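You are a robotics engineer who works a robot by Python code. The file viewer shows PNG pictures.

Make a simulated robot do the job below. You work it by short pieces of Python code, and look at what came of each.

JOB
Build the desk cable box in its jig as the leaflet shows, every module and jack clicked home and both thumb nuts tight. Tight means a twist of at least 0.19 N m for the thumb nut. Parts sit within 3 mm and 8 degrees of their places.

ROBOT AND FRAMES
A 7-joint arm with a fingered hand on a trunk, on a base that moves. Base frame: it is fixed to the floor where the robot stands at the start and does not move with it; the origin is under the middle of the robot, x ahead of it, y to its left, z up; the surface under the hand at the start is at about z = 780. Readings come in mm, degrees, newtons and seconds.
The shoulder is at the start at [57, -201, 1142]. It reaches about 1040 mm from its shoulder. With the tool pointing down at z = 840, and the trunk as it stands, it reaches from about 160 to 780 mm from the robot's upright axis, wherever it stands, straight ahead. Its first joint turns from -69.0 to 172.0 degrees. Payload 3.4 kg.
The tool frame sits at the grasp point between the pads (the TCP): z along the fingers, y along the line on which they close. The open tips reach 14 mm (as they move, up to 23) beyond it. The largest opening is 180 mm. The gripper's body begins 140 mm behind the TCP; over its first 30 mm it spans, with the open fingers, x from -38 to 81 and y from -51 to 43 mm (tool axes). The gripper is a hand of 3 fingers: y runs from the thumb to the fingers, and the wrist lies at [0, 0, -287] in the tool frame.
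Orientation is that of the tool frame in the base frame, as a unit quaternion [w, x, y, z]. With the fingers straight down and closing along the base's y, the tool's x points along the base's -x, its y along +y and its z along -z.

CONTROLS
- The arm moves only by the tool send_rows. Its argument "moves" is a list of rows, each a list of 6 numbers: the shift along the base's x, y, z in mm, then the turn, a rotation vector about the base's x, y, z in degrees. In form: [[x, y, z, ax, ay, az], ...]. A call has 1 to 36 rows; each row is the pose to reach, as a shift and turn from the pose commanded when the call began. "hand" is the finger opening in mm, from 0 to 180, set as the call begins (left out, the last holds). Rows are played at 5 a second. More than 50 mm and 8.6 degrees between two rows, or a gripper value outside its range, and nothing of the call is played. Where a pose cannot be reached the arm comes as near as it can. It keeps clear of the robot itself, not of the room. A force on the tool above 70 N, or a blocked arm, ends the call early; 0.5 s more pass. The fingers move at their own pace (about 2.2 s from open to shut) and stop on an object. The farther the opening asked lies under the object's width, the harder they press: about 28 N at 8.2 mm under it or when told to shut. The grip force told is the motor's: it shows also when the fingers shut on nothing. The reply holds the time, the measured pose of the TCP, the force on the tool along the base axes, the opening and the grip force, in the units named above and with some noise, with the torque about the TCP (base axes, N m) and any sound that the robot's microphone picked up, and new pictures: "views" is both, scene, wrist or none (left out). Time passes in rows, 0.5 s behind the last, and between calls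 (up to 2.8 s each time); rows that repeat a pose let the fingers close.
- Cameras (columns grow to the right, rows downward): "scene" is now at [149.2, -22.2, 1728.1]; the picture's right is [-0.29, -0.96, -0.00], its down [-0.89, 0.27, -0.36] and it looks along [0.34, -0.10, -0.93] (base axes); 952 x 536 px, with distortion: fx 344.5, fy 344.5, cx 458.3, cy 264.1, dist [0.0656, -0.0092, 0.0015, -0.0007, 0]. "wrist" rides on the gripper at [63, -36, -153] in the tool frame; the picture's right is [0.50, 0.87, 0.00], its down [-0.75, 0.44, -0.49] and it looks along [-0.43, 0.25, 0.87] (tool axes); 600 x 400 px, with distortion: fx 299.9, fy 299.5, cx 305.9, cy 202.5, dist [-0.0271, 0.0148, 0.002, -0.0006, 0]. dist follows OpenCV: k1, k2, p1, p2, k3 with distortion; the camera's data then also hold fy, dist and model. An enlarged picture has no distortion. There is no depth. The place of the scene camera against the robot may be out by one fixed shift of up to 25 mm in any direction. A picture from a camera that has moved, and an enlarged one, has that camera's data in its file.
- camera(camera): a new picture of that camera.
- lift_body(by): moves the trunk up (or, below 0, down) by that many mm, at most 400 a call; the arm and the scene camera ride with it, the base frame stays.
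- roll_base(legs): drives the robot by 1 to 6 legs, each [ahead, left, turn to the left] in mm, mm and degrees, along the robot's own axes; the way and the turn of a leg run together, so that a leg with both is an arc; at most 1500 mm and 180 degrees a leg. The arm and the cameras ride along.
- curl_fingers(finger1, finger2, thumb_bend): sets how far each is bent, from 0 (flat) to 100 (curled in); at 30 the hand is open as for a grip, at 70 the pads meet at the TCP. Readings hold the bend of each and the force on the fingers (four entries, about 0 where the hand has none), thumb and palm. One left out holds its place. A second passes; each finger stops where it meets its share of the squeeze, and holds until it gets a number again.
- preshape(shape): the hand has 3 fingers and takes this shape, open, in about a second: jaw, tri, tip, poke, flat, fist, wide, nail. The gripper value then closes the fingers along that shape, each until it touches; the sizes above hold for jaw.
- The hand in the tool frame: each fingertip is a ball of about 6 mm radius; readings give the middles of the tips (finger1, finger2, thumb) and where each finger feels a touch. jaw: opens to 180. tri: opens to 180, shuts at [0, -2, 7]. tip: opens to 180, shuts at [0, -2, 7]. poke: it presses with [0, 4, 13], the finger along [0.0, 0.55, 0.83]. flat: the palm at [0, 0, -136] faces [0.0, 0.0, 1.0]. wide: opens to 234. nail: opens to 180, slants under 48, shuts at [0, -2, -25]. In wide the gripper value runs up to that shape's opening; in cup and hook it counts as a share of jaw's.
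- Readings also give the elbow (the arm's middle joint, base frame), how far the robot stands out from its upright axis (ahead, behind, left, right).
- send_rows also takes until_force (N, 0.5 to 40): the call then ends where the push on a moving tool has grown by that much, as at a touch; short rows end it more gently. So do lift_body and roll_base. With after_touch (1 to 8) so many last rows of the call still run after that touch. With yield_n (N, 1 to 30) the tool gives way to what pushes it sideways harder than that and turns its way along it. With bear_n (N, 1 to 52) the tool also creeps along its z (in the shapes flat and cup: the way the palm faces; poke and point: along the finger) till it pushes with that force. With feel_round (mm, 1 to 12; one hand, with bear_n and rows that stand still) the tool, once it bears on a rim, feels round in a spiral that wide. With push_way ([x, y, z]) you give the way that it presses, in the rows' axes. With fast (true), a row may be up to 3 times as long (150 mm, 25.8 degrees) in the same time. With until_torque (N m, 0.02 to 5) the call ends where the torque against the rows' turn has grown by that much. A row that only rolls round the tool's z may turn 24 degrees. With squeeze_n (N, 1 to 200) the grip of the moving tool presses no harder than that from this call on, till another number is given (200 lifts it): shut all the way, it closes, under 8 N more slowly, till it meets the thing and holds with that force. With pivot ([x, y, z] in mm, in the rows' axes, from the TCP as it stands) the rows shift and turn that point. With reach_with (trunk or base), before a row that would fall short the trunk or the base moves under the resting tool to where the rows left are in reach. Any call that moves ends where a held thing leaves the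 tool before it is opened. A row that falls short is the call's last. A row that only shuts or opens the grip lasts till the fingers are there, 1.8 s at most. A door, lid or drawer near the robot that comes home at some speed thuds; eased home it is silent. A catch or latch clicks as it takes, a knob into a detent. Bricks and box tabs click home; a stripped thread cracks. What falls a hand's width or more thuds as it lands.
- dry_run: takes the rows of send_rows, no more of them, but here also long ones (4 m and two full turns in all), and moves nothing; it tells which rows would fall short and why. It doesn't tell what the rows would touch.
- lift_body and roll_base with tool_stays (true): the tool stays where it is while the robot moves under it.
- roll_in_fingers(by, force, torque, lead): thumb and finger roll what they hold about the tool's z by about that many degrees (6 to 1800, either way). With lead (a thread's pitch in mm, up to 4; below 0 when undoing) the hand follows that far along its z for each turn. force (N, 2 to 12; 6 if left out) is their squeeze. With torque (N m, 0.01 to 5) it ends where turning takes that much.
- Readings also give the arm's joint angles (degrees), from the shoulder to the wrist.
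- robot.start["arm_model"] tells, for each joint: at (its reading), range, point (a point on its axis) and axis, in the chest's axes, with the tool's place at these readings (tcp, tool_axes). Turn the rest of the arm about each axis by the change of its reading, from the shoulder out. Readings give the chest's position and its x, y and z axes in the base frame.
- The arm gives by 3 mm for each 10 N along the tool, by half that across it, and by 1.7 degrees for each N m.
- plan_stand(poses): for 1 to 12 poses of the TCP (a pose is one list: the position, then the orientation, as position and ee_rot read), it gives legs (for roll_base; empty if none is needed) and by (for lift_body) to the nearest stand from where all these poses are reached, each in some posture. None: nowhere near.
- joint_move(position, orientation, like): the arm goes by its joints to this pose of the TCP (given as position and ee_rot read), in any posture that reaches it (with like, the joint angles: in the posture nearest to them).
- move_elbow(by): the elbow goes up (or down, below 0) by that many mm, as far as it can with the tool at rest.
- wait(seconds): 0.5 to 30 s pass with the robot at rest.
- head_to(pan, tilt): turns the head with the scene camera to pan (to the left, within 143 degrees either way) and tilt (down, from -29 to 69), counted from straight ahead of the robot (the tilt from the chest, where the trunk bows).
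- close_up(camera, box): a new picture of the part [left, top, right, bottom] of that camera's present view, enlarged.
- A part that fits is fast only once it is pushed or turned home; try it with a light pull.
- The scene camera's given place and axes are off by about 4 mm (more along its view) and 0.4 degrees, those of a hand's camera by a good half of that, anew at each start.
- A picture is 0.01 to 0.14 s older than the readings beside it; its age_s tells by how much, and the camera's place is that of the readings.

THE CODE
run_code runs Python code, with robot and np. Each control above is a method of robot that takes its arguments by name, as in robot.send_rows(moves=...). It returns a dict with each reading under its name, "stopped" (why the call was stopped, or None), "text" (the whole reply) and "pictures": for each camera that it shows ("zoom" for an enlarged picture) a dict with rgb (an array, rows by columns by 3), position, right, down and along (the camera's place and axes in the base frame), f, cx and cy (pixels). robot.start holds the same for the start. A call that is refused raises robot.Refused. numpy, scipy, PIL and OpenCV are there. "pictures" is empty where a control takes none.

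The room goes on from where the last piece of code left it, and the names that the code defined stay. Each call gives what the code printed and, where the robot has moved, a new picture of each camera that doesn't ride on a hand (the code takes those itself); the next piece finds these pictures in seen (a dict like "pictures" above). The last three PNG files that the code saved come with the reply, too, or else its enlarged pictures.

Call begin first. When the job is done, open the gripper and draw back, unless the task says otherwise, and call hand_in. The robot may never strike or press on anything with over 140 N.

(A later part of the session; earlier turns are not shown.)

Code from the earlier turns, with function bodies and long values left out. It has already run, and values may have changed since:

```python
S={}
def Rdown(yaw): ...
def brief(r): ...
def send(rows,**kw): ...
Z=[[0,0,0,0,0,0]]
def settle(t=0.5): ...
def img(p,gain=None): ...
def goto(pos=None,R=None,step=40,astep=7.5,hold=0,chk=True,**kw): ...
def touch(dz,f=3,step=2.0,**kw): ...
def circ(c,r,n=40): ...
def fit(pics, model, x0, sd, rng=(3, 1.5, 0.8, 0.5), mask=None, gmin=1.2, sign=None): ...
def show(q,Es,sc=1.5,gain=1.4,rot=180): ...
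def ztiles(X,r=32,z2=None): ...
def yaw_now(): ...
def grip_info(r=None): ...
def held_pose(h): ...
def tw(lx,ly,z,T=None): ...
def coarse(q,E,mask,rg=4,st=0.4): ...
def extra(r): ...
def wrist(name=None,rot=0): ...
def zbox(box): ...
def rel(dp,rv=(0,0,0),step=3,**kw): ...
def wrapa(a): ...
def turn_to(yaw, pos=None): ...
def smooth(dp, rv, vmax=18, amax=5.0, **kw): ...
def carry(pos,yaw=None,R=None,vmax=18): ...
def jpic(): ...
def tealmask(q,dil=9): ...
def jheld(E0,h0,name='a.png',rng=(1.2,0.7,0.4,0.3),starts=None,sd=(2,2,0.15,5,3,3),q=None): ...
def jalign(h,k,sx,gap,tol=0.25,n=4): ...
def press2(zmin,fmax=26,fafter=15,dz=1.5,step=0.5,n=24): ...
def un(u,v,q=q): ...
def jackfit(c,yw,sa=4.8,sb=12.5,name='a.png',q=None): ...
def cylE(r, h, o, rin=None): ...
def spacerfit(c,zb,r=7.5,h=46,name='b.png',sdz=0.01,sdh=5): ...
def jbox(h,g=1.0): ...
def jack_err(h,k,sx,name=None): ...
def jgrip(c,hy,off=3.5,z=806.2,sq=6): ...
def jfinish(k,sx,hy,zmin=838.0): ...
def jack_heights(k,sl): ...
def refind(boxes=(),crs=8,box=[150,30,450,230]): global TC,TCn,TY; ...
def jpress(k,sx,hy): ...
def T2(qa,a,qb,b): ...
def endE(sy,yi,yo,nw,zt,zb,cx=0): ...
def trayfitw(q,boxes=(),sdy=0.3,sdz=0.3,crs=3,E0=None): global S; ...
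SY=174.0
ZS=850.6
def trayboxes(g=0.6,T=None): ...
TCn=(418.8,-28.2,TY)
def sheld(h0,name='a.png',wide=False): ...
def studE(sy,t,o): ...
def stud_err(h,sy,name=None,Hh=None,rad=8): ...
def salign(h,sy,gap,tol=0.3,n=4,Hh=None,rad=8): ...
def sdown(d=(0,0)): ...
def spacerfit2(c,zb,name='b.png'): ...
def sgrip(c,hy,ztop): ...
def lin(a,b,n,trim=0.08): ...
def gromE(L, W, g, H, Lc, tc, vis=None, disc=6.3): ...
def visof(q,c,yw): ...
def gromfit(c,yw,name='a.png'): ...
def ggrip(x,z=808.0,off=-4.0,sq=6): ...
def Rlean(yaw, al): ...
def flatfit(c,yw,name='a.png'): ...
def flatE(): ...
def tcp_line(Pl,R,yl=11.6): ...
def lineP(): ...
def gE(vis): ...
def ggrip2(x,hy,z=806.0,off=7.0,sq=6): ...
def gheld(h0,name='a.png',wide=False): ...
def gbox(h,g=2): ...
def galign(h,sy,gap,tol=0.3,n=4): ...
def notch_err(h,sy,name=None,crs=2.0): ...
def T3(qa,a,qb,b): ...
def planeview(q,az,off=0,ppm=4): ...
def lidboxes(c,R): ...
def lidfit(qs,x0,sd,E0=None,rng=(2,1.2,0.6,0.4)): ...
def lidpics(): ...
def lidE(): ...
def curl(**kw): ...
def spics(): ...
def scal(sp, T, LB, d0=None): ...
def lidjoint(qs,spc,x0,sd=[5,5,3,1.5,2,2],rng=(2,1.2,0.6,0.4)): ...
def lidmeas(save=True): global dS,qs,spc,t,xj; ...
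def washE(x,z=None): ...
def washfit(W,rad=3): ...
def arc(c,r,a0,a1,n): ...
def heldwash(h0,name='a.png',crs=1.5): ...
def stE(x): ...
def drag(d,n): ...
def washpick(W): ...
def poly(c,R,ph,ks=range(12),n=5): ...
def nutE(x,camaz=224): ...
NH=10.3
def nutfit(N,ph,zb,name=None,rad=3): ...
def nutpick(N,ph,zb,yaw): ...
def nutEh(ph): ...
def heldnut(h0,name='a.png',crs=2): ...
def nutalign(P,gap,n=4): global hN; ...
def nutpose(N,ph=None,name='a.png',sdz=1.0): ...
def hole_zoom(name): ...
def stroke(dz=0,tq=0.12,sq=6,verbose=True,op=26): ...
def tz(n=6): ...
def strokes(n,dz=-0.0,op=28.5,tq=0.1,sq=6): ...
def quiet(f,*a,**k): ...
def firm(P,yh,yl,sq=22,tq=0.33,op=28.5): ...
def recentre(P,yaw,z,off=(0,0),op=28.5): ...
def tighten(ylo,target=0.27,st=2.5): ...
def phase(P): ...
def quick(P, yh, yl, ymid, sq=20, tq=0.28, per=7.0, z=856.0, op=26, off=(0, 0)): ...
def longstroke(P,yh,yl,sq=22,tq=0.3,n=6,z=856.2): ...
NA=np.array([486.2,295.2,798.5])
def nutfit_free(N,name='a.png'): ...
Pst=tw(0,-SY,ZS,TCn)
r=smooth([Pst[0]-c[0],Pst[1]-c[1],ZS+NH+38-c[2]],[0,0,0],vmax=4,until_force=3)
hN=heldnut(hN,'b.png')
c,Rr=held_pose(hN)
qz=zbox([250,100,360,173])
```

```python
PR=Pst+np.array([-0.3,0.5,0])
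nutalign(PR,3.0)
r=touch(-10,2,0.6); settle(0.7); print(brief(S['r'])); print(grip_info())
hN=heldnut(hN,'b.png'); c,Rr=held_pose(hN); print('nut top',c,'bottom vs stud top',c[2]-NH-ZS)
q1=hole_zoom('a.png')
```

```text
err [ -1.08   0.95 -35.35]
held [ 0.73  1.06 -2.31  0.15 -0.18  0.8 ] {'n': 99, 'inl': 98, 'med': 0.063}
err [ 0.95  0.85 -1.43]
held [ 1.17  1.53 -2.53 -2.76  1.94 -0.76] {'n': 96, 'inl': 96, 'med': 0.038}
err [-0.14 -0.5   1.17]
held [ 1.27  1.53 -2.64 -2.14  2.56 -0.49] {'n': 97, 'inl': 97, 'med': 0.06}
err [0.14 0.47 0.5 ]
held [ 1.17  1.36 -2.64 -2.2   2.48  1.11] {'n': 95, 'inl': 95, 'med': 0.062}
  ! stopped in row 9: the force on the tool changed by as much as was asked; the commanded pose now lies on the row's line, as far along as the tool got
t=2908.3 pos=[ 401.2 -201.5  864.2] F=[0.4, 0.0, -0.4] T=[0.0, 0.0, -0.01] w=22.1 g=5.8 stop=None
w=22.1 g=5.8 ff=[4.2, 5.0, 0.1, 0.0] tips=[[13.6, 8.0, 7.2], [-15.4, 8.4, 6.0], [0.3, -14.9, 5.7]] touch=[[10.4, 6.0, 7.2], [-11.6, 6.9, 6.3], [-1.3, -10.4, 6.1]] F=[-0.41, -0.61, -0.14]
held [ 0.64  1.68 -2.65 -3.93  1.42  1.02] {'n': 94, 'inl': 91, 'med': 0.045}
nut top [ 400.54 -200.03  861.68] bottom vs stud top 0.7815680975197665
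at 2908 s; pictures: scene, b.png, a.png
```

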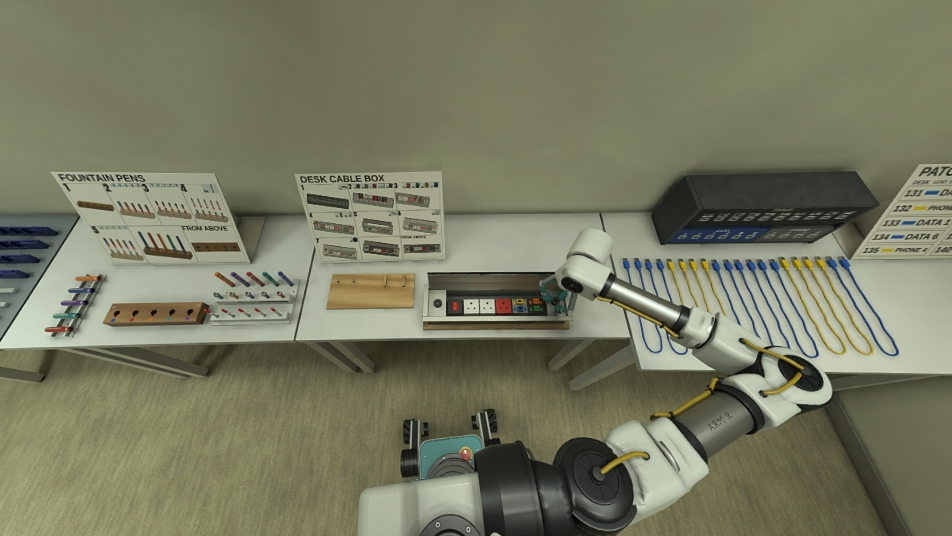

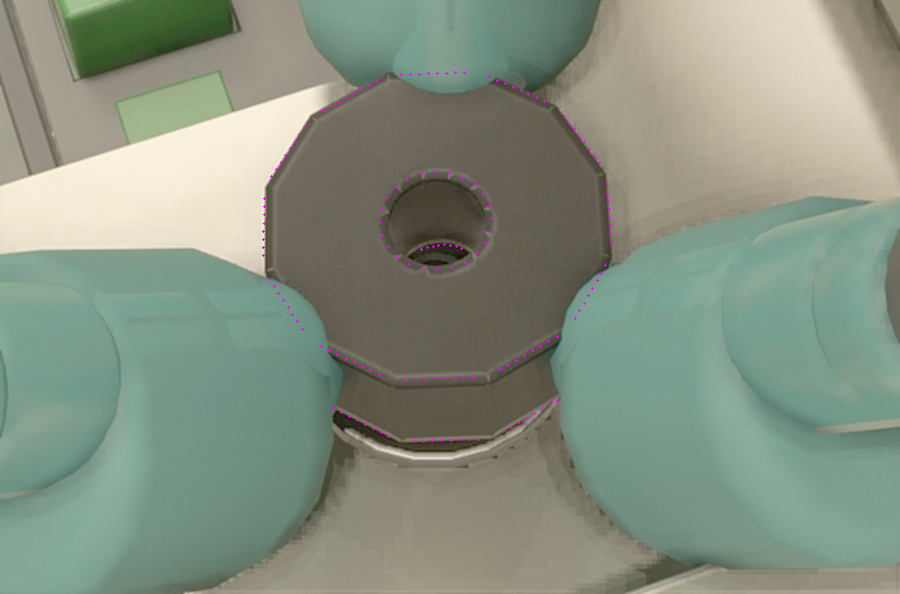

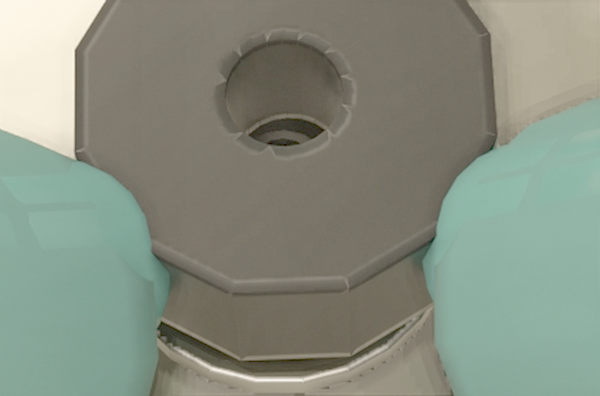

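```python
r=touch(-6,2.5,0.5); settle(0.7); print(brief(S['r'])); print(grip_info())
hN=heldnut([1.0,1.2,-2.8,0,0,0.5],'b.png'); c,Rr=held_pose(hN); print('nut top',c,'bottom vs stud top',c[2]-NH-ZS)
q1=hole_zoom('a.png')
```

```text
! stopped in row 10: the force on the tool changed by as much as was asked; the commanded pose now lies on the row's line, as far along as the tool got
t=2911.6 pos=[ 401.2 -203.1  860.8] F=[-1.5, 0.1, 1.5] T=[-0.03, 0.0, -0.02] w=21.1 g=5.6 stop=None
w=21.1 g=5.6 ff=[6.3, 6.4, 0.0, 0.0] tips=[[13.3, 8.2, 7.1], [-15.4, 8.4, 6.0], [-0.5, -15.5, 6.8]] touch=[[10.4, 6.0, 7.2], [-10.6, 6.1, 5.4], [-0.5, -10.9, 7.2]] F=[-0.97, -1.15, 1.2]
held [ 0.94  1.54 -3.07 -0.54  0.25  0.91] {'n': 97, 'inl': 97, 'med': 0.016}
nut top [ 400.98 -201.35  857.76] bottom vs stud top -3.137892704420665
at 2912 s; pictures: scene, b.png, a.png
```

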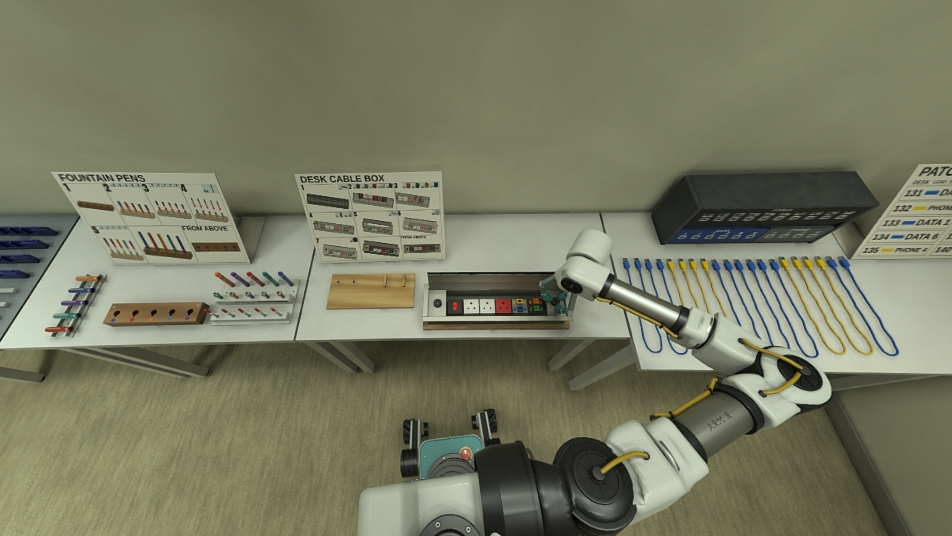

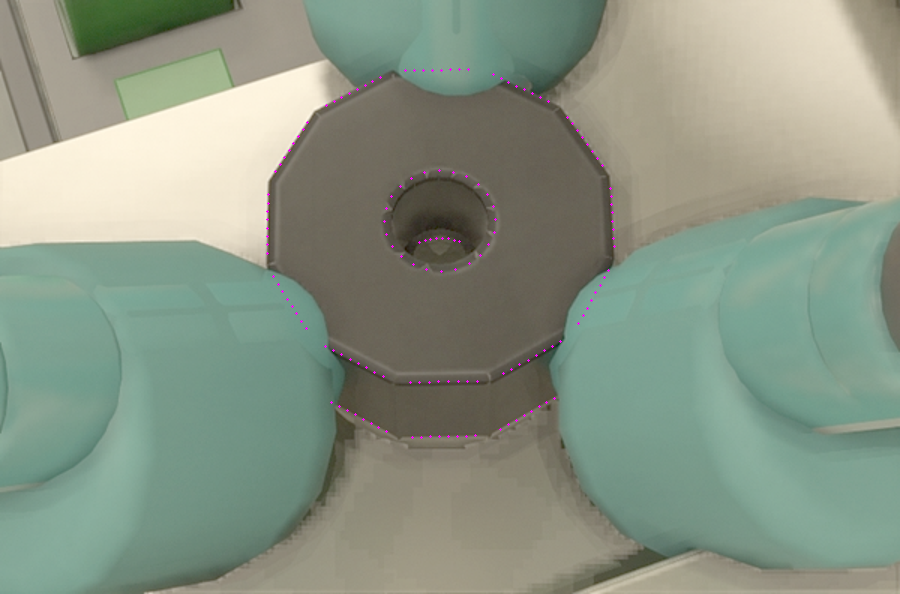

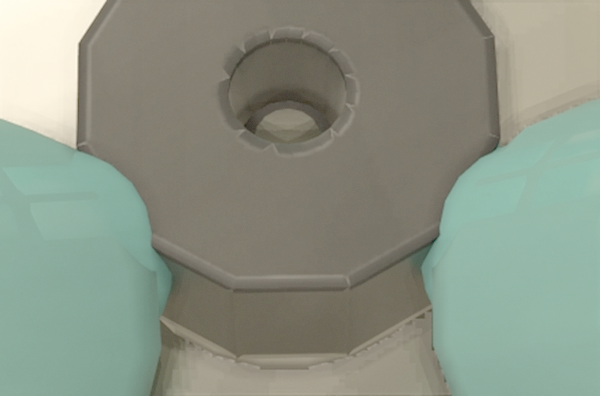

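```python
r=send([[0,0,-0.1*i,0,0,-3*i] for i in range(1,5)],until_torque=0.12); print(brief(r),yaw_now()); print(grip_info(r))
r=send(Z*2,hand=28.5); settle(0.5); print(grip_info(),S['r']['finger forces'])
r=rel([0,0,1.2],step=0.6); r=send([[0,0,0,0,0,33-yaw_now()]]); settle(0.5)
NR=[401.0,-201.0,857.5]; x=nutpose(NR,None,'a.png',0.3); e=x[:2]-S['bp'][:2]; rel([e[0],e[1],0],step=1)
for i in range(7):
    r=send([[0,0,0,0,0,2.5]],until_force=2); r=settle(0.5); print(round(yaw_now(),1),r['position'],r['finger forces'],r.get('touch'),r['mean force'])
    if max(r['finger forces'])>0.4 or np.linalg.norm(r['mean force'])>1.2: break
w2=wrist('w.png',180)
```

```text
t=2913.1 pos=[ 401.4 -203.   860. ] F=[-3.7, -1.2, 2.9] T=[-0.01, 0.01, 0.03] w=22.1 g=8.2 stop=None 22.14823389772073
w=22.1 g=8.2 ff=[8.5, 7.0, 0.0, 0.1] tips=[[14.6, 7.4, 7.3], [-13.8, 8.2, 5.5], [0.3, -13.7, 6.1]] touch=[[9.8, 5.6, 7.1], [-10.5, 7.4, 5.9], [-1.5, -11.0, 5.6]] F=[-3.7, -1.2, 2.9]
w=27.2 g=0.0 ff=[0.0, 0.1, 0.0, 0.1] tips=[[17.3, 9.9, 6.7], [-17.2, 10.1, 8.5], [-0.2, -18.9, 6.4]] touch=[None, None, [3.7, -29.1, 5.2]] F=[0.07, 1.69, 0.4] [0.0, 0.1, 0.0, 0.1, 2.5, 0.0]
nut [ 401.37 -200.71  858.43    1.49   -0.83    9.82] {'n': 132, 'inl': 131, 'med': 0.014} rel TCP [-0.74  1.19 -2.89]
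35.6 [400.7, -200.9, 860.1] [0.1, 0.1, 0.1, 0.1, 0.1, 0.1] None [0.18, 0.06, -0.21]
37.9 [400.7, -200.9, 859.6] [0.0, 0.1, 0.1, 0.1, 0.0, 0.0] None [-0.16, -0.33, -0.21]
40.1 [400.9, -201.0, 860.5] [0.1, 0.0, 0.1, 0.0, 0.1, 0.0] None [0.19, 0.47, -0.04]
42.8 [401.3, -201.0, 860.1] [0.0, 0.0, 0.0, 0.0, 0.0, 0.0] None [-0.05, -0.26, 0.21]
45.6 [401.2, -200.9, 860.8] [0.2, 0.0, 0.0, 0.0, 0.0, 0.0] None [0.24, -0.32, -0.23]
47.9 [400.1, -201.9, 860.6] [0.1, 0.0, 0.0, 0.0, 0.0, 0.1] None [-0.45, -0.08, -0.14]
50.3 [400.4, -201.1, 860.1] [0.1, 0.1, 0.1, 0.1, 0.9, 0.0] [None, None, [-5.7, -55.6, -52.4]] [-0.84, -0.9, 0.33]
at 2928 s; pictures: scene, a.png, w.png
```

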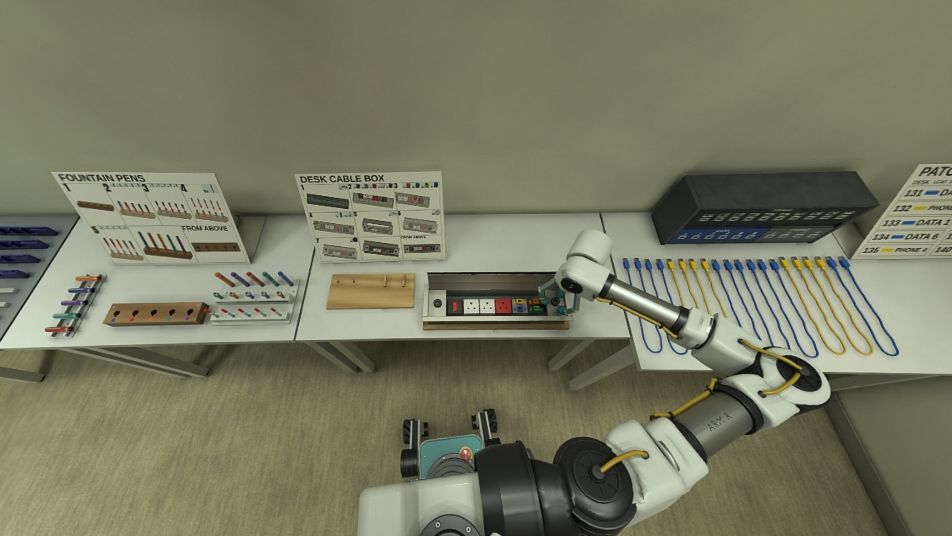

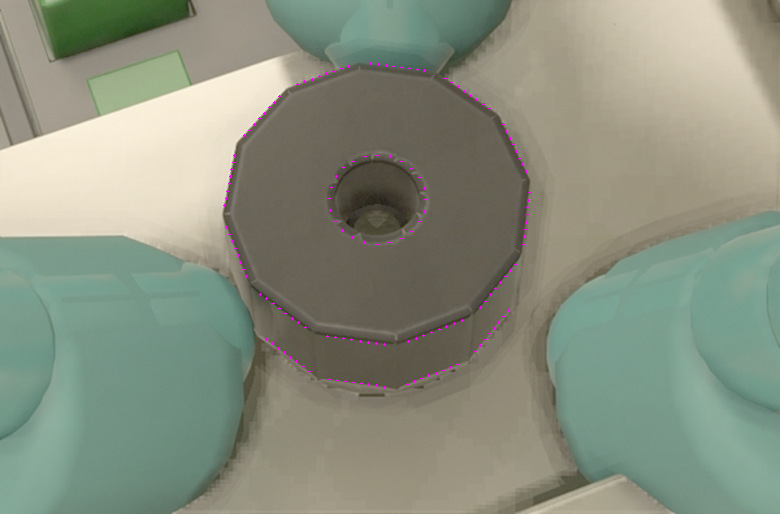

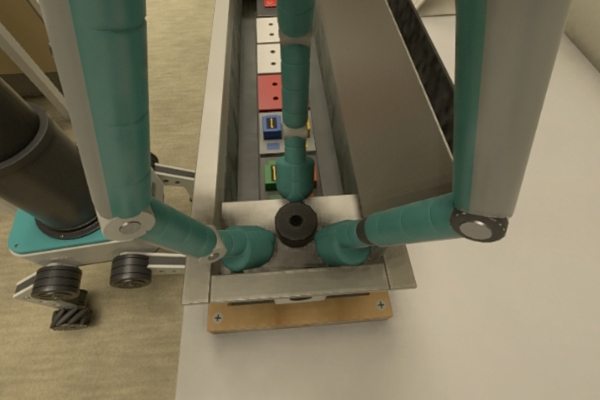

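```python
r=send([[0,0,1.3,0,0,46-yaw_now()]]); YH,YL=46.,24.5; settle(0.5); q0=hole_zoom('b.png'); print(S['p'],yaw_now())
def strokes(n,dz=-0.0,op=28.,tq=0.12,sq=6,every=4):
    for i in range(n):
        r=stroke(dz=dz,op=op,tq=tq,sq=sq,verbose=False); r2=S['r']
        if i%every==0 or r['stopped'] or r['torque'][2]>0.07 or max(r2['finger forces'])>1.0: print(i,r['position'],'Tz',r['torque'][2],'w',r['gripper_width'],r['finger forces'][:2],r['finger forces'][4],'back',max(r2['finger forces']),r['stopped'])
        if r['stopped']: return r
        if r['gripper_width']<15: print('SLIP'); return r
    return r
r=strokes(22,dz=-0.03); settle(0.6); print(yaw_now(),S['p']); q1=hole_zoom('a.png')
```

```text
[ 400.  -200.5  861.3] 46.15793040555617
0 [400.0, -200.5, 861.2] Tz 0.05 w 19.7 [4.8, 6.0] 7.3 back 0.1 None
4 [401.1, -201.4, 860.5] Tz 0.0 w 22.5 [5.8, 4.9] 5.3 back 0.1 None
8 [400.2, -201.2, 863.7] Tz -0.01 w 22.1 [4.2, 3.4] 3.5 back 0.1 None
12 [400.4, -200.7, 861.0] Tz 0.02 w 19.9 [5.7, 6.0] 7.1 back 0.1 None
16 [400.6, -199.8, 863.9] Tz -0.01 w 19.4 [5.2, 5.1] 7.0 back 0.1 None
20 [401.2, -202.0, 861.2] Tz 0.01 w 21.3 [5.6, 5.3] 5.4 back 0.1 None
45.5400335112853 [ 401.  -200.6  862.8]
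at 3012 s; pictures: scene, b.png, a.png
```

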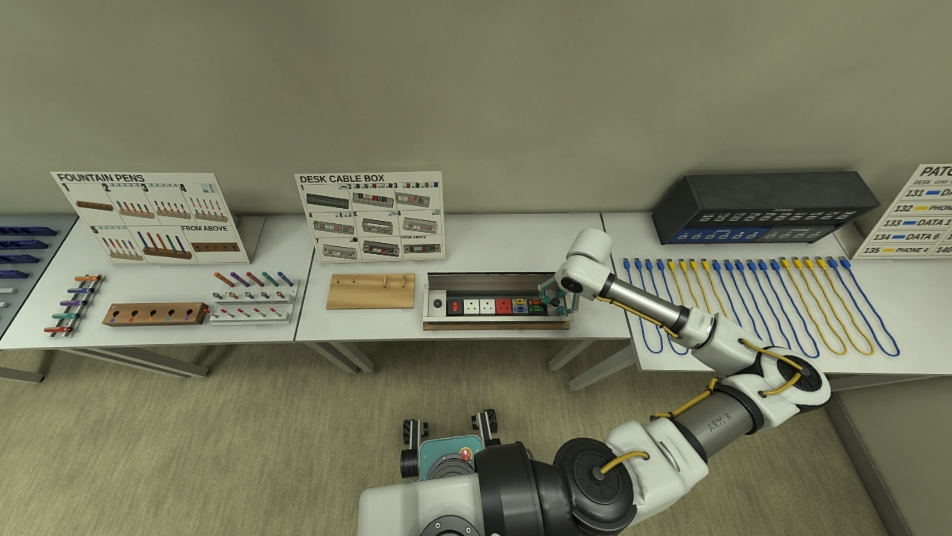

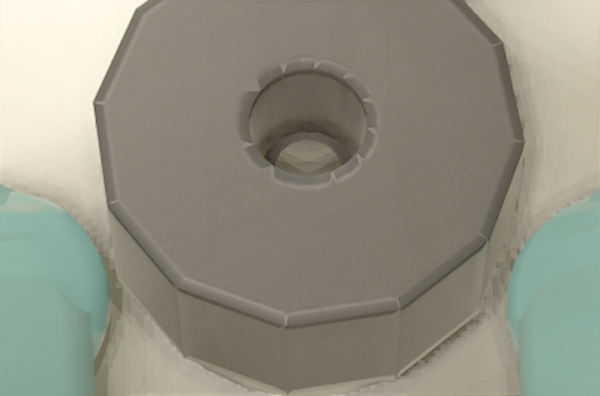

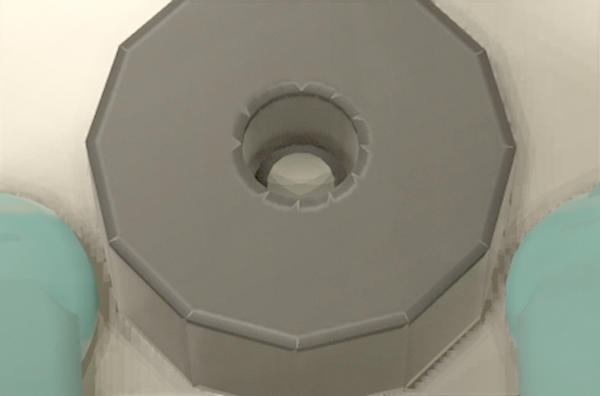

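```python
r=send([[0,0,-2.2,0,0,0]]); YH,YL=45.5,24.5
r=strokes(24,dz=-0.055); settle(0.6); print(yaw_now(),S['p']); q1=hole_zoom('a.png')
```

```text
0 [399.5, -200.9, 860.0] Tz -0.01 w 22.7 [3.0, 3.2] 3.2 back 0.1 None
4 [401.3, -200.3, 859.3] Tz -0.01 w 19.8 [5.7, 5.5] 6.0 back 0.1 None
8 [400.9, -200.8, 860.2] Tz 0.01 w 19.8 [4.9, 4.3] 5.2 back 0.1 None
12 [402.0, -200.8, 858.3] Tz 0.05 w 20.1 [4.8, 5.1] 6.2 back 0.1 None
16 [400.8, -200.5, 859.4] Tz 0.02 w 20.6 [3.4, 4.0] 5.5 back 0.1 None
20 [400.0, -202.0, 858.4] Tz -0.01 w 19.5 [4.5, 3.9] 4.3 back 0.1 None
45.68940732729487 [ 400.9 -200.3  858.1]
at 3102 s; pictures: scene, a.png
```

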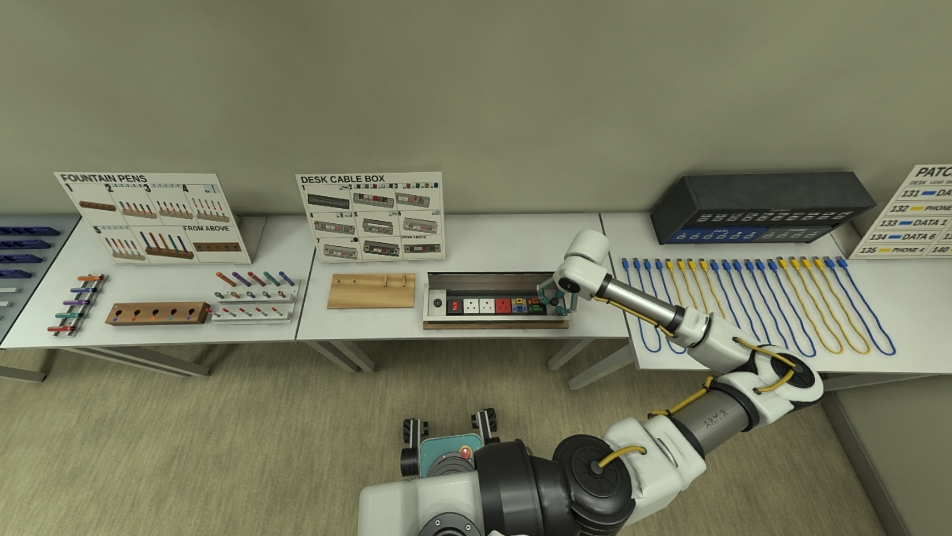

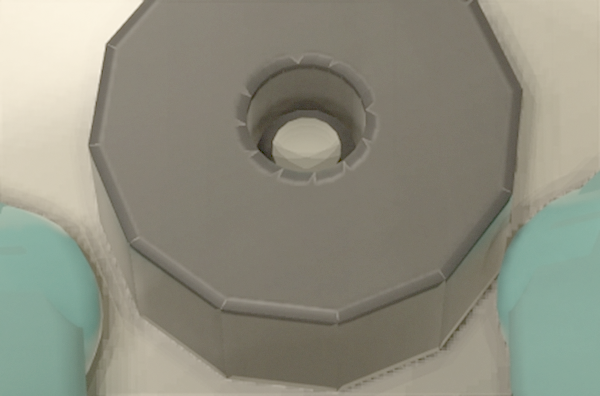

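```python
r=send([[0,0,-0.5,0,0,-0.7]]); YH,YL=45.,25.
r=strokes(26,dz=-0.04,tq=0.1); settle(0.6); print(yaw_now(),S['p']); q1=hole_zoom('a.png')
```

```text
0 [400.9, -200.5, 858.0] Tz 0.05 w 20.7 [3.0, 3.5] 4.3 back 0.1 None
4 [400.9, -202.5, 857.1] Tz 0.02 w 19.1 [3.9, 4.6] 4.1 back 0.1 None
8 [399.4, -201.8, 856.8] Tz 0.01 w 19.6 [6.0, 5.1] 5.6 back 0.1 None
12 [400.0, -202.3, 856.8] Tz 0.02 w 20.0 [4.0, 3.8] 4.1 back 0.1 None
16 [400.6, -201.5, 857.7] Tz 0.03 w 21.1 [5.0, 5.6] 6.2 back 0.1 None
20 [400.1, -202.3, 857.0] Tz 0.03 w 19.3 [4.4, 4.5] 5.7 back 0.1 None
24 [401.2, -201.7, 856.3] Tz 0.03 w 20.3 [5.0, 5.8] 5.9 back 0.1 None
45.1785755617184 [ 401.  -201.1  856.8]
at 3198 s; pictures: scene, a.png
```

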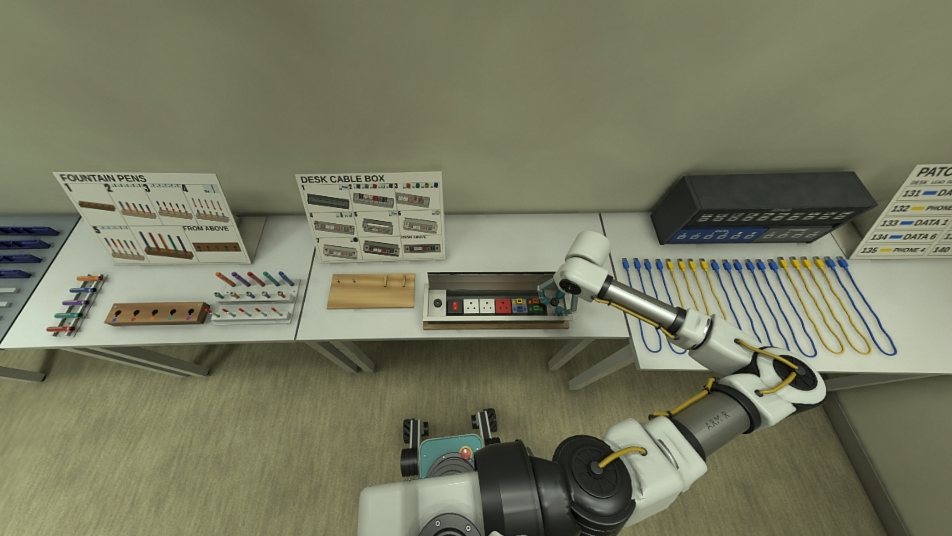

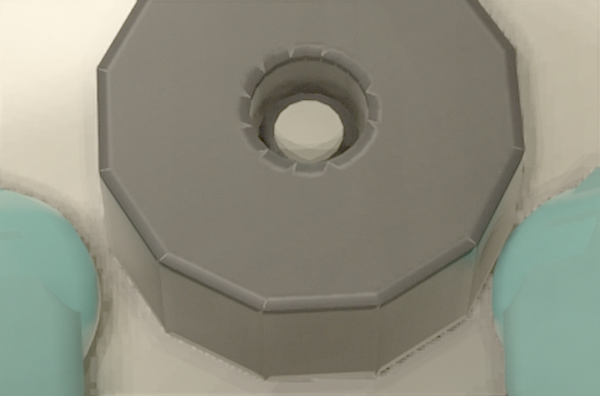

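```python
NR=[401.2,-200.8,852.9]
p0=phase(NR)[5]
for i in range(10):
    r=stroke(dz=0,op=28,tq=0.25,sq=7,verbose=False); settle(0.5); p1=phase(NR)[5]
    print(i,r['position'],'Tz',r['torque'][2],'w',r['gripper_width'],r['finger forces'],'turned %.1f'%((p0-p1+3)%30-3),'phase %.1f'%p1,r['stopped']); 
    if r['stopped'] or (p0-p1+3)%30-3<6: break
    p0=p1
q1=hole_zoom('a.png')
```

```text
0 [400.0, -200.4, 857.3] Tz 0.04 w 20.5 [4.5, 3.8, 0.0, 0.0, 5.1, 0.0] turned 17.0 phase 16.5 None
1 [400.5, -200.9, 856.3] Tz 0.02 w 20.7 [3.7, 4.0, 0.0, 0.1, 4.8, 0.1] turned 14.9 phase 1.6 None
2 [400.1, -201.6, 857.7] Tz 0.03 w 21.0 [4.8, 4.7, 0.0, 0.0, 4.1, 0.0] turned 13.0 phase 18.5 None
3 [401.2, -200.9, 857.2] Tz 0.03 w 20.5 [5.3, 5.1, 0.0, 0.1, 6.4, 0.2] turned 14.1 phase 4.4 None
4 [400.3, -200.6, 855.7] Tz 0.07 w 21.0 [6.2, 6.2, 0.0, 0.0, 8.2, 0.1] turned 12.0 phase 22.4 None
5 [400.0, -200.2, 857.4] Tz 0.05 w 19.4 [5.0, 6.4, 0.1, 0.1, 6.0, 0.0] turned 2.8 phase 19.6 None
at 3222 s; pictures: scene, a.png
```

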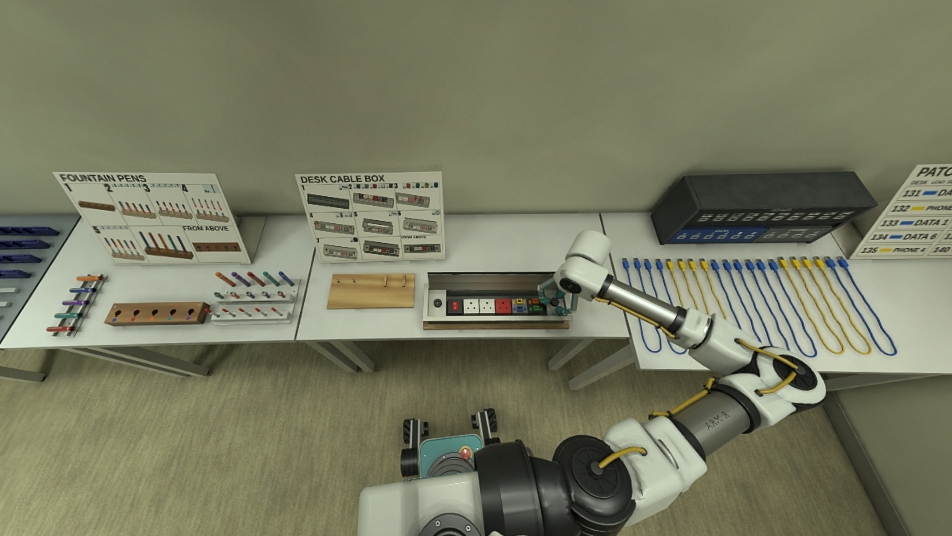

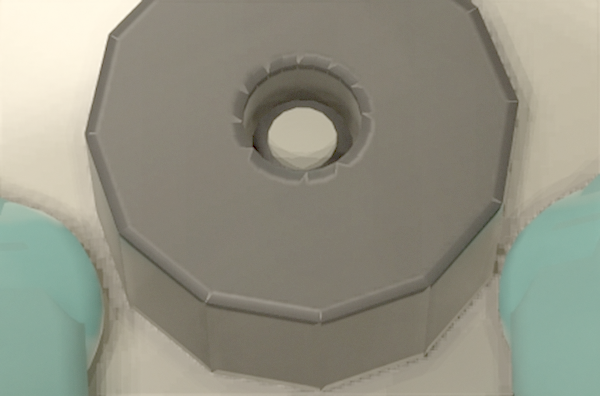

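```python
TOT=[0.]
def longR(P,yh=45,yl=22,sq=22,tq=0.33,n=6,z=856.0):
    for i in range(3):
        settle(0.5); x=phase(P); e=np.r_[x[:2]-S['bp'][:2],z-S['p'][2]]
        if np.linalg.norm(e[:2])<0.9 and abs(e[2])<0.8: break
        rel(e*0.7,step=1)
    d=yh-yaw_now()
    if abs(d)>1: send([[0,0,0,0,0,d/2],[0,0,0,0,0,d]],until_force=4)
    y0=yaw_now(); r=send(Z*3,hand=0,squeeze_n=sq); extra(r); d=yl-yaw_now()
    r=send([[0,0,0,0,0,d*(i+1)/n] for i in range(n)],until_torque=tq); extra(r); T=[r['torque'][2]]; y1=yaw_now(); ra=r
    for i in range(2): T.append(settle(0.5)['torque'][2]); extra(S['r'])
    rb=S['r']
    r=send(Z*2,hand=25,squeeze_n=2); d=38-yaw_now(); r=send([[0,0,0,0,0,d*a] for a in (0.3,0.65,1)],hand=28); settle(0.5); x2=phase(P)
    dth=(x[5]-x2[5]+4)%30-4; TOT[0]+=dth
    print('yaw %.1f->%.1f phase %.1f->%.1f turned %.1f total %.1f'%(y0,y1,x[5],x2[5],dth,TOT[0]),'Tz',T,np.round(np.mean(T),3),ra['position'],'w',rb['gripper_width'])
    print('     ',rb['finger forces'],rb.get('touch'),rb['mean force'])
    return np.mean(T),dth,rb
for i in range(4):
    m,dth,rb=longR(NR)
    if m>0.24 or rb['gripper_width']<13: break
q1=hole_zoom('a.png')
```

```text
yaw 45.2->22.1 phase 19.6->2.5 turned 17.1 total 17.1 Tz [0.12, 0.11, 0.16] 0.13 [399.9, -201.4, 856.3] w 21.3
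      [21.6, 23.7, 0.0, 0.0, 20.7, 0.0] [[9.8, 6.2, 6.6], [-11.3, 5.8, 6.8], [-0.5, -10.6, 6.0]] [-2.56, -3.11, 0.02]
yaw 44.8->22.4 phase 2.5->17.8 turned 14.8 total 31.8 Tz [0.18, 0.17, 0.16] 0.17 [401.1, -201.1, 855.6] w 22.6
      [22.4, 18.2, 0.1, 0.0, 21.8, 0.0] [[11.7, 5.8, 7.3], [-8.8, 6.3, 5.5], [1.3, -12.3, 5.8]] [3.46, -0.15, 0.5]
yaw 45.0->22.4 phase 17.7->5.2 turned 12.5 total 44.3 Tz [0.17, 0.16, 0.2] 0.177 [401.9, -199.7, 854.5] w 20.0
      [16.9, 22.0, 0.0, 0.1, 21.9, 0.0] [[10.3, 6.1, 6.1], [-8.8, 7.6, 8.1], [-0.1, -12.3, 5.2]] [1.47, 2.46, -0.27]
yaw 44.9->22.5 phase 5.9->10.0 turned 25.9 total 70.3 Tz [0.19, 0.17, 0.11] 0.157 [400.3, -201.6, 855.4] w 19.1
      [19.3, 25.1, 0.0, 0.1, 20.3, 0.0] [[6.7, 7.5, 5.7], [-13.1, 5.0, 6.8], [-0.2, -11.0, 5.1]] [-3.63, -2.79, 0.06]
at 3261 s; pictures: scene, a.png
```

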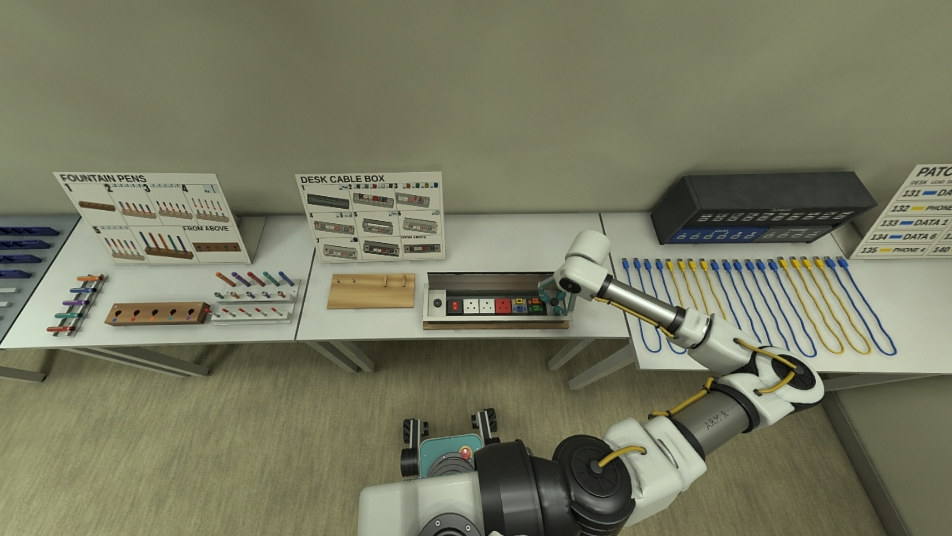

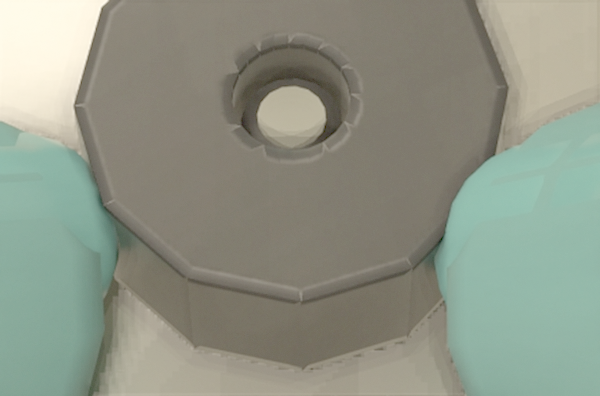

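```python
print(grip_info(),S['r']['finger forces'],yaw_now())
r=send(Z*4,hand=31,squeeze_n=22); settle(0.5); print(grip_info(),S['r']['finger forces'])
x=nutpose(NR,None,'a.png',0.15)
```

```text
w=26.9 g=0.0 ff=[0.1, 0.0, 0.0, 0.0] tips=[[14.0, 11.9, 7.0], [-19.0, 7.9, 7.5], [0.2, -15.4, 6.2]] touch=[None, None, [0.5, -11.1, 5.6]] F=[0.97, -1.69, 0.25] [0.1, 0.0, 0.0, 0.0, 1.5, 0.0] 37.70350065422448
w=30.2 g=0.1 ff=[0.0, 0.1, 0.0, 0.0] tips=[[14.2, 12.5, 7.1], [-20.3, 9.0, 8.0], [-0.2, -17.2, 4.7]] touch=[None, None, [1.2, -12.4, 5.4]] F=[0.1, -0.38, -0.24] [0.0, 0.1, 0.0, 0.0, 0.6, 0.1]
nut [ 399.55 -201.13  853.66    1.05   -0.55    9.79] {'n': 119, 'inl': 119, 'med': 0.024} rel TCP [-0.1   0.74 -2.55]
at 3262 s; pictures: scene, a.png
```

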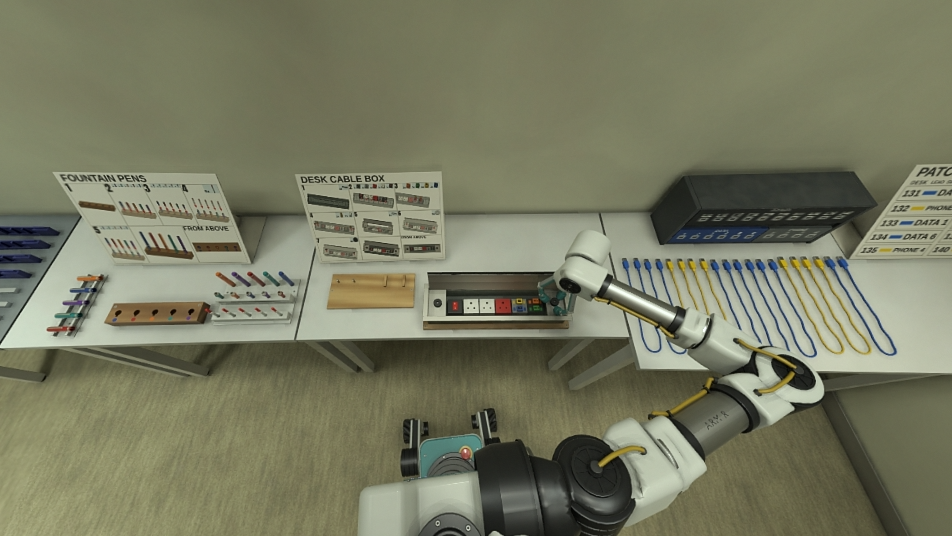

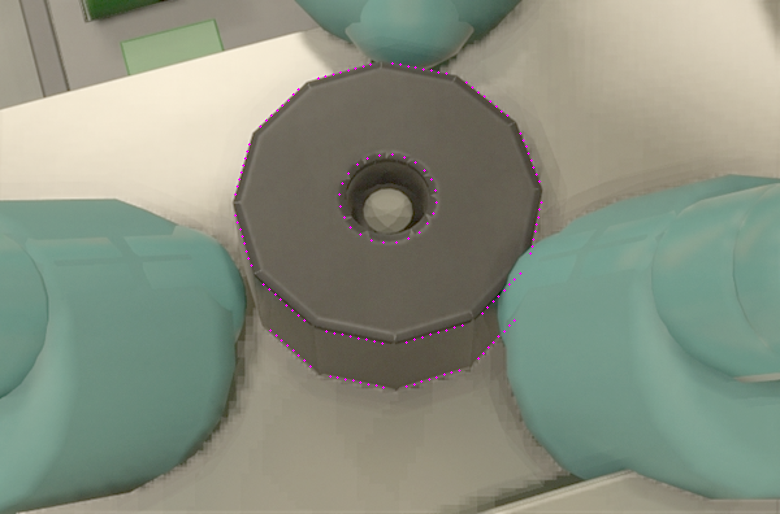

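```python
def longR(P,yh=45,yl=22,sq=22,tq=0.33,n=6,z=856.0,ym=38,op=27):
    for i in range(3):
        settle(0.5); x=phase(P); e=np.r_[x[:2]-S['bp'][:2],z-S['p'][2]]
        if np.linalg.norm(e[:2])<0.9 and abs(e[2])<0.8: break
        rel(e*0.7,step=1)
    d=yh-yaw_now()
    if abs(d)>1: send([[0,0,0,0,0,d/2],[0,0,0,0,0,d]],until_force=4)
    y0=yaw_now(); r=send(Z*3,hand=0,squeeze_n=sq); extra(r); xg=phase(P); tg=r['torque'][2]; d=yl-yaw_now()
    r=send([[0,0,0,0,0,d*(i+1)/n] for i in range(n)],until_torque=tq); extra(r); T=[r['torque'][2]]; y1=yaw_now(); ra=r
    T.append(settle(0.5)['torque'][2]); extra(S['r']); xh=phase(P); rb=S['r']
    r=send(Z*4,hand=op); ff=r['finger forces']; xo=phase(P)
    d=ym-yaw_now(); r=send([[0,0,0,0,0,d*a] for a in (0.3,0.65,1)]); r=send(Z*2,hand=30); settle(0.5); x2=phase(P)
    print('yaw %.1f->%.1f phase start %.1f gripped %.1f (Tz %.2f) end %.1f open %.1f back %.1f'%(y0,y1,x[5],xg[5],tg,xh[5],xo[5],x2[5]),'Tz',T,ra['position'],'w',rb['gripper_width'],ra['stopped'])
    print('     ',rb['finger forces'],rb.get('touch'),rb['mean force'],'released',ff)
    return np.mean(T),rb
for i in range(2):
    m,rb=longR(NR)
    if m>0.24 or rb['gripper_width']<13: break
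q1=hole_zoom('a.png')
```

```text
yaw 44.9->22.6 phase start 10.0 gripped 9.7 (Tz 0.06) end 2.5 open 0.8 back 2.2 Tz [0.3, 0.29] [401.8, -199.4, 856.6] w 24.4 None
      [22.1, 22.7, 0.0, 0.0, 23.5, 0.0] [[11.2, 3.1, 7.1], [-8.1, 7.4, 6.3], [1.1, -12.4, 5.3]] [1.59, 3.74, 0.11] released [1.0, 2.6, 0.0, 0.0, 0.9, 0.0]
at 3271 s; pictures: scene, a.png
```

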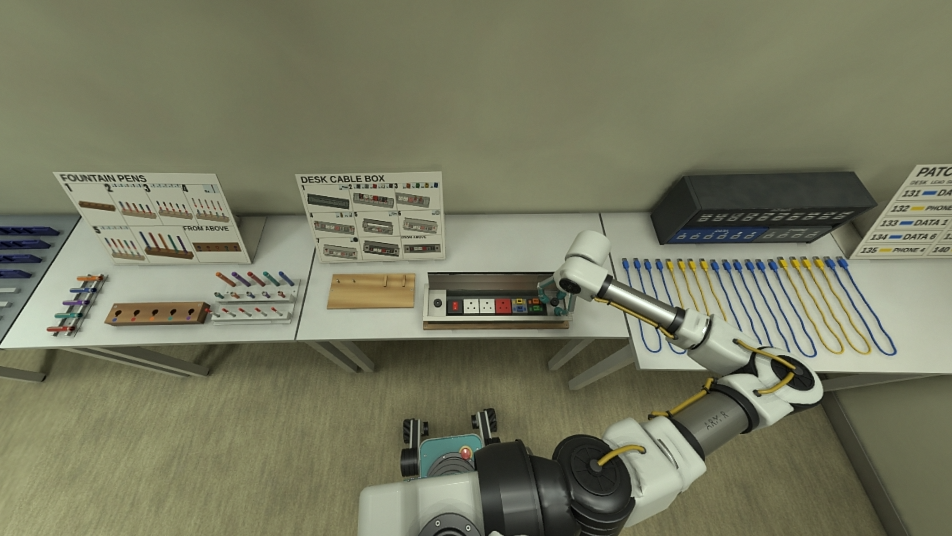

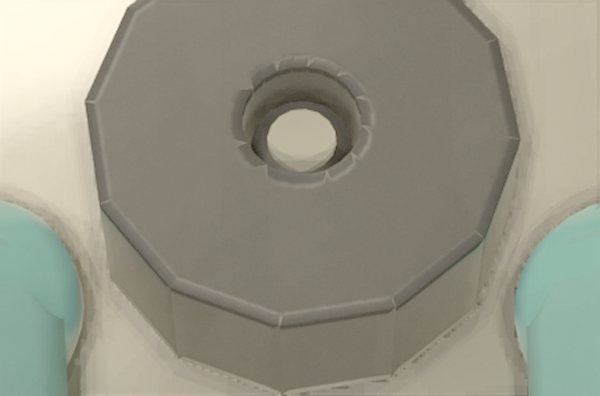

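```python
m,rb=longR(NR,yh=44,yl=29,tq=0.25,n=6)
q1=hole_zoom('a.png')
```

```text
yaw 43.7->29.3 phase start 2.3 gripped 2.4 (Tz 0.02) end 29.2 open 28.9 back 28.7 Tz [0.15, 0.17] [401.2, -200.0, 854.4] w 15.6 None
      [20.7, 20.8, 0.0, 0.0, 24.7, 0.0] [[11.0, 5.7, 6.2], [-7.9, 5.6, 8.1], [-0.1, -12.7, 6.2]] [0.76, 0.53, -0.38] released [0.0, 0.0, 0.0, 0.0, 0.1, 0.0]
at 3281 s; pictures: scene, a.png
```

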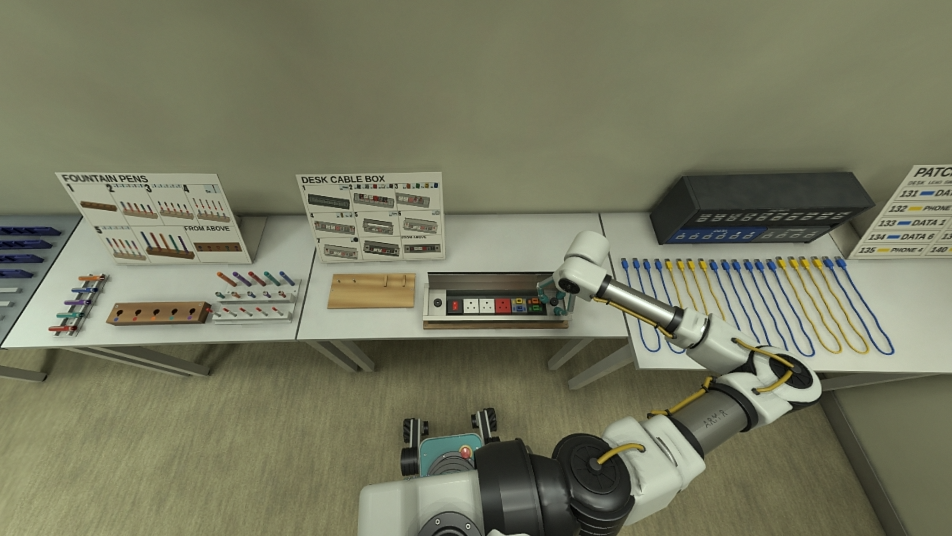

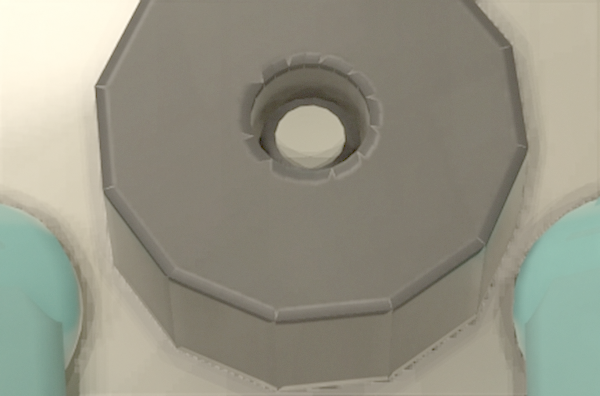

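```python
def stepped(P,yh,yl,st=4,sq=22,z=856.2,ym=38,op=27,stop=0.3,pre=False):
    for i in range(3):
        settle(0.5); x=phase(P); e=np.r_[x[:2]-S['bp'][:2],z-S['p'][2]]
        if np.linalg.norm(e[:2])<0.9 and abs(e[2])<0.8: break
        rel(e*0.7,step=1)
    if pre: send(Z*3,hand=0,squeeze_n=2)
    d=yh-yaw_now(); k=int(np.ceil(abs(d)/4))
    if abs(d)>1: send([[0,0,0,0,0,d*(i+1)/k] for i in range(k)],until_force=6)
    r=send(Z*3,hand=0,squeeze_n=sq); extra(r); print('start phase %.1f yaw %.1f Tz %.2f'%(x[5],yaw_now(),r['torque'][2]),r['position'],r['finger forces'],r.get('touch'))
    while yaw_now()-st>yl-1:
        r=send([[0,0,0,0,0,-st]]); extra(r); xh=phase(P)
        print('  yaw %.1f Tz %.2f phase %.1f'%(yaw_now(),r['torque'][2],xh[5]),r['position'],'F',r['force'],r['finger forces'][:2],r['finger forces'][4],r.get('touch'),r['gripper_width'])
        if r['torque'][2]>stop or r['gripper_width']<12: break
    r=send(Z*4,hand=op); ff=r['finger forces']
    d=ym-yaw_now(); r=send([[0,0,0,0,0,d*a] for a in (0.3,0.65,1)]); r=send(Z*2,hand=30); settle(0.5); x2=phase(P); print('  after %.1f'%x2[5],ff)
stepped(NR,45,24,st=3.5)
q1=hole_zoom('a.png')
```

```text
start phase 28.7 yaw 44.8 Tz -0.05 [399.6, -200.7, 855.5] [12.8, 13.2, 0.0, 0.1, 16.1, 0.1] [[11.1, 5.7, 6.8], [-9.4, 5.7, 6.7], [-0.2, -11.5, 7.6]]
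  yaw 41.8 Tz 0.00 phase 28.9 [399.8, -200.6, 855.5] F [-1.0, -0.4, -1.0] [14.1, 13.0] 15.6 [[10.7, 6.3, 7.3], [-9.6, 5.8, 6.3], [-0.1, -11.8, 6.8]] 20.7
  yaw 38.1 Tz 0.04 phase 28.6 [400.0, -200.2, 855.5] F [0.4, 1.8, 0.1] [14.7, 13.8] 16.3 [[12.2, 5.1, 7.2], [-8.6, 6.2, 6.2], [-0.9, -12.0, 7.0]] 20.7
  yaw 34.8 Tz 0.12 phase 28.4 [400.1, -199.8, 855.4] F [1.0, 1.9, -0.5] [19.2, 19.1] 23.3 [[12.6, 3.1, 7.3], [-9.0, 6.3, 6.2], [0.1, -13.2, 7.8]] 20.6
  yaw 31.7 Tz 0.17 phase 28.1 [400.3, -199.8, 855.4] F [0.8, 1.9, -0.6] [19.4, 19.8] 23.7 [[12.5, 3.4, 7.1], [-8.3, 5.6, 6.7], [-0.7, -13.1, 7.5]] 20.7
  yaw 28.2 Tz 0.20 phase 27.9 [400.3, -199.2, 855.0] F [0.3, 4.3, 0.0] [19.6, 20.9] 25.0 [[11.8, 4.2, 7.4], [-7.9, 5.6, 6.0], [-0.1, -13.4, 7.2]] 20.9
  yaw 24.8 Tz 0.36 phase 26.5 [400.2, -199.1, 855.0] F [1.6, 2.3, 0.4] [18.4, 22.1] 25.8 [[11.6, 4.3, 5.7], [-8.7, 6.2, 5.1], [0.4, -13.0, 7.6]] 21.0
  after 27.5 [0.0, 1.0, 0.0, 0.0, 0.5, 0.0]
at 3293 s; pictures: scene, a.png
```

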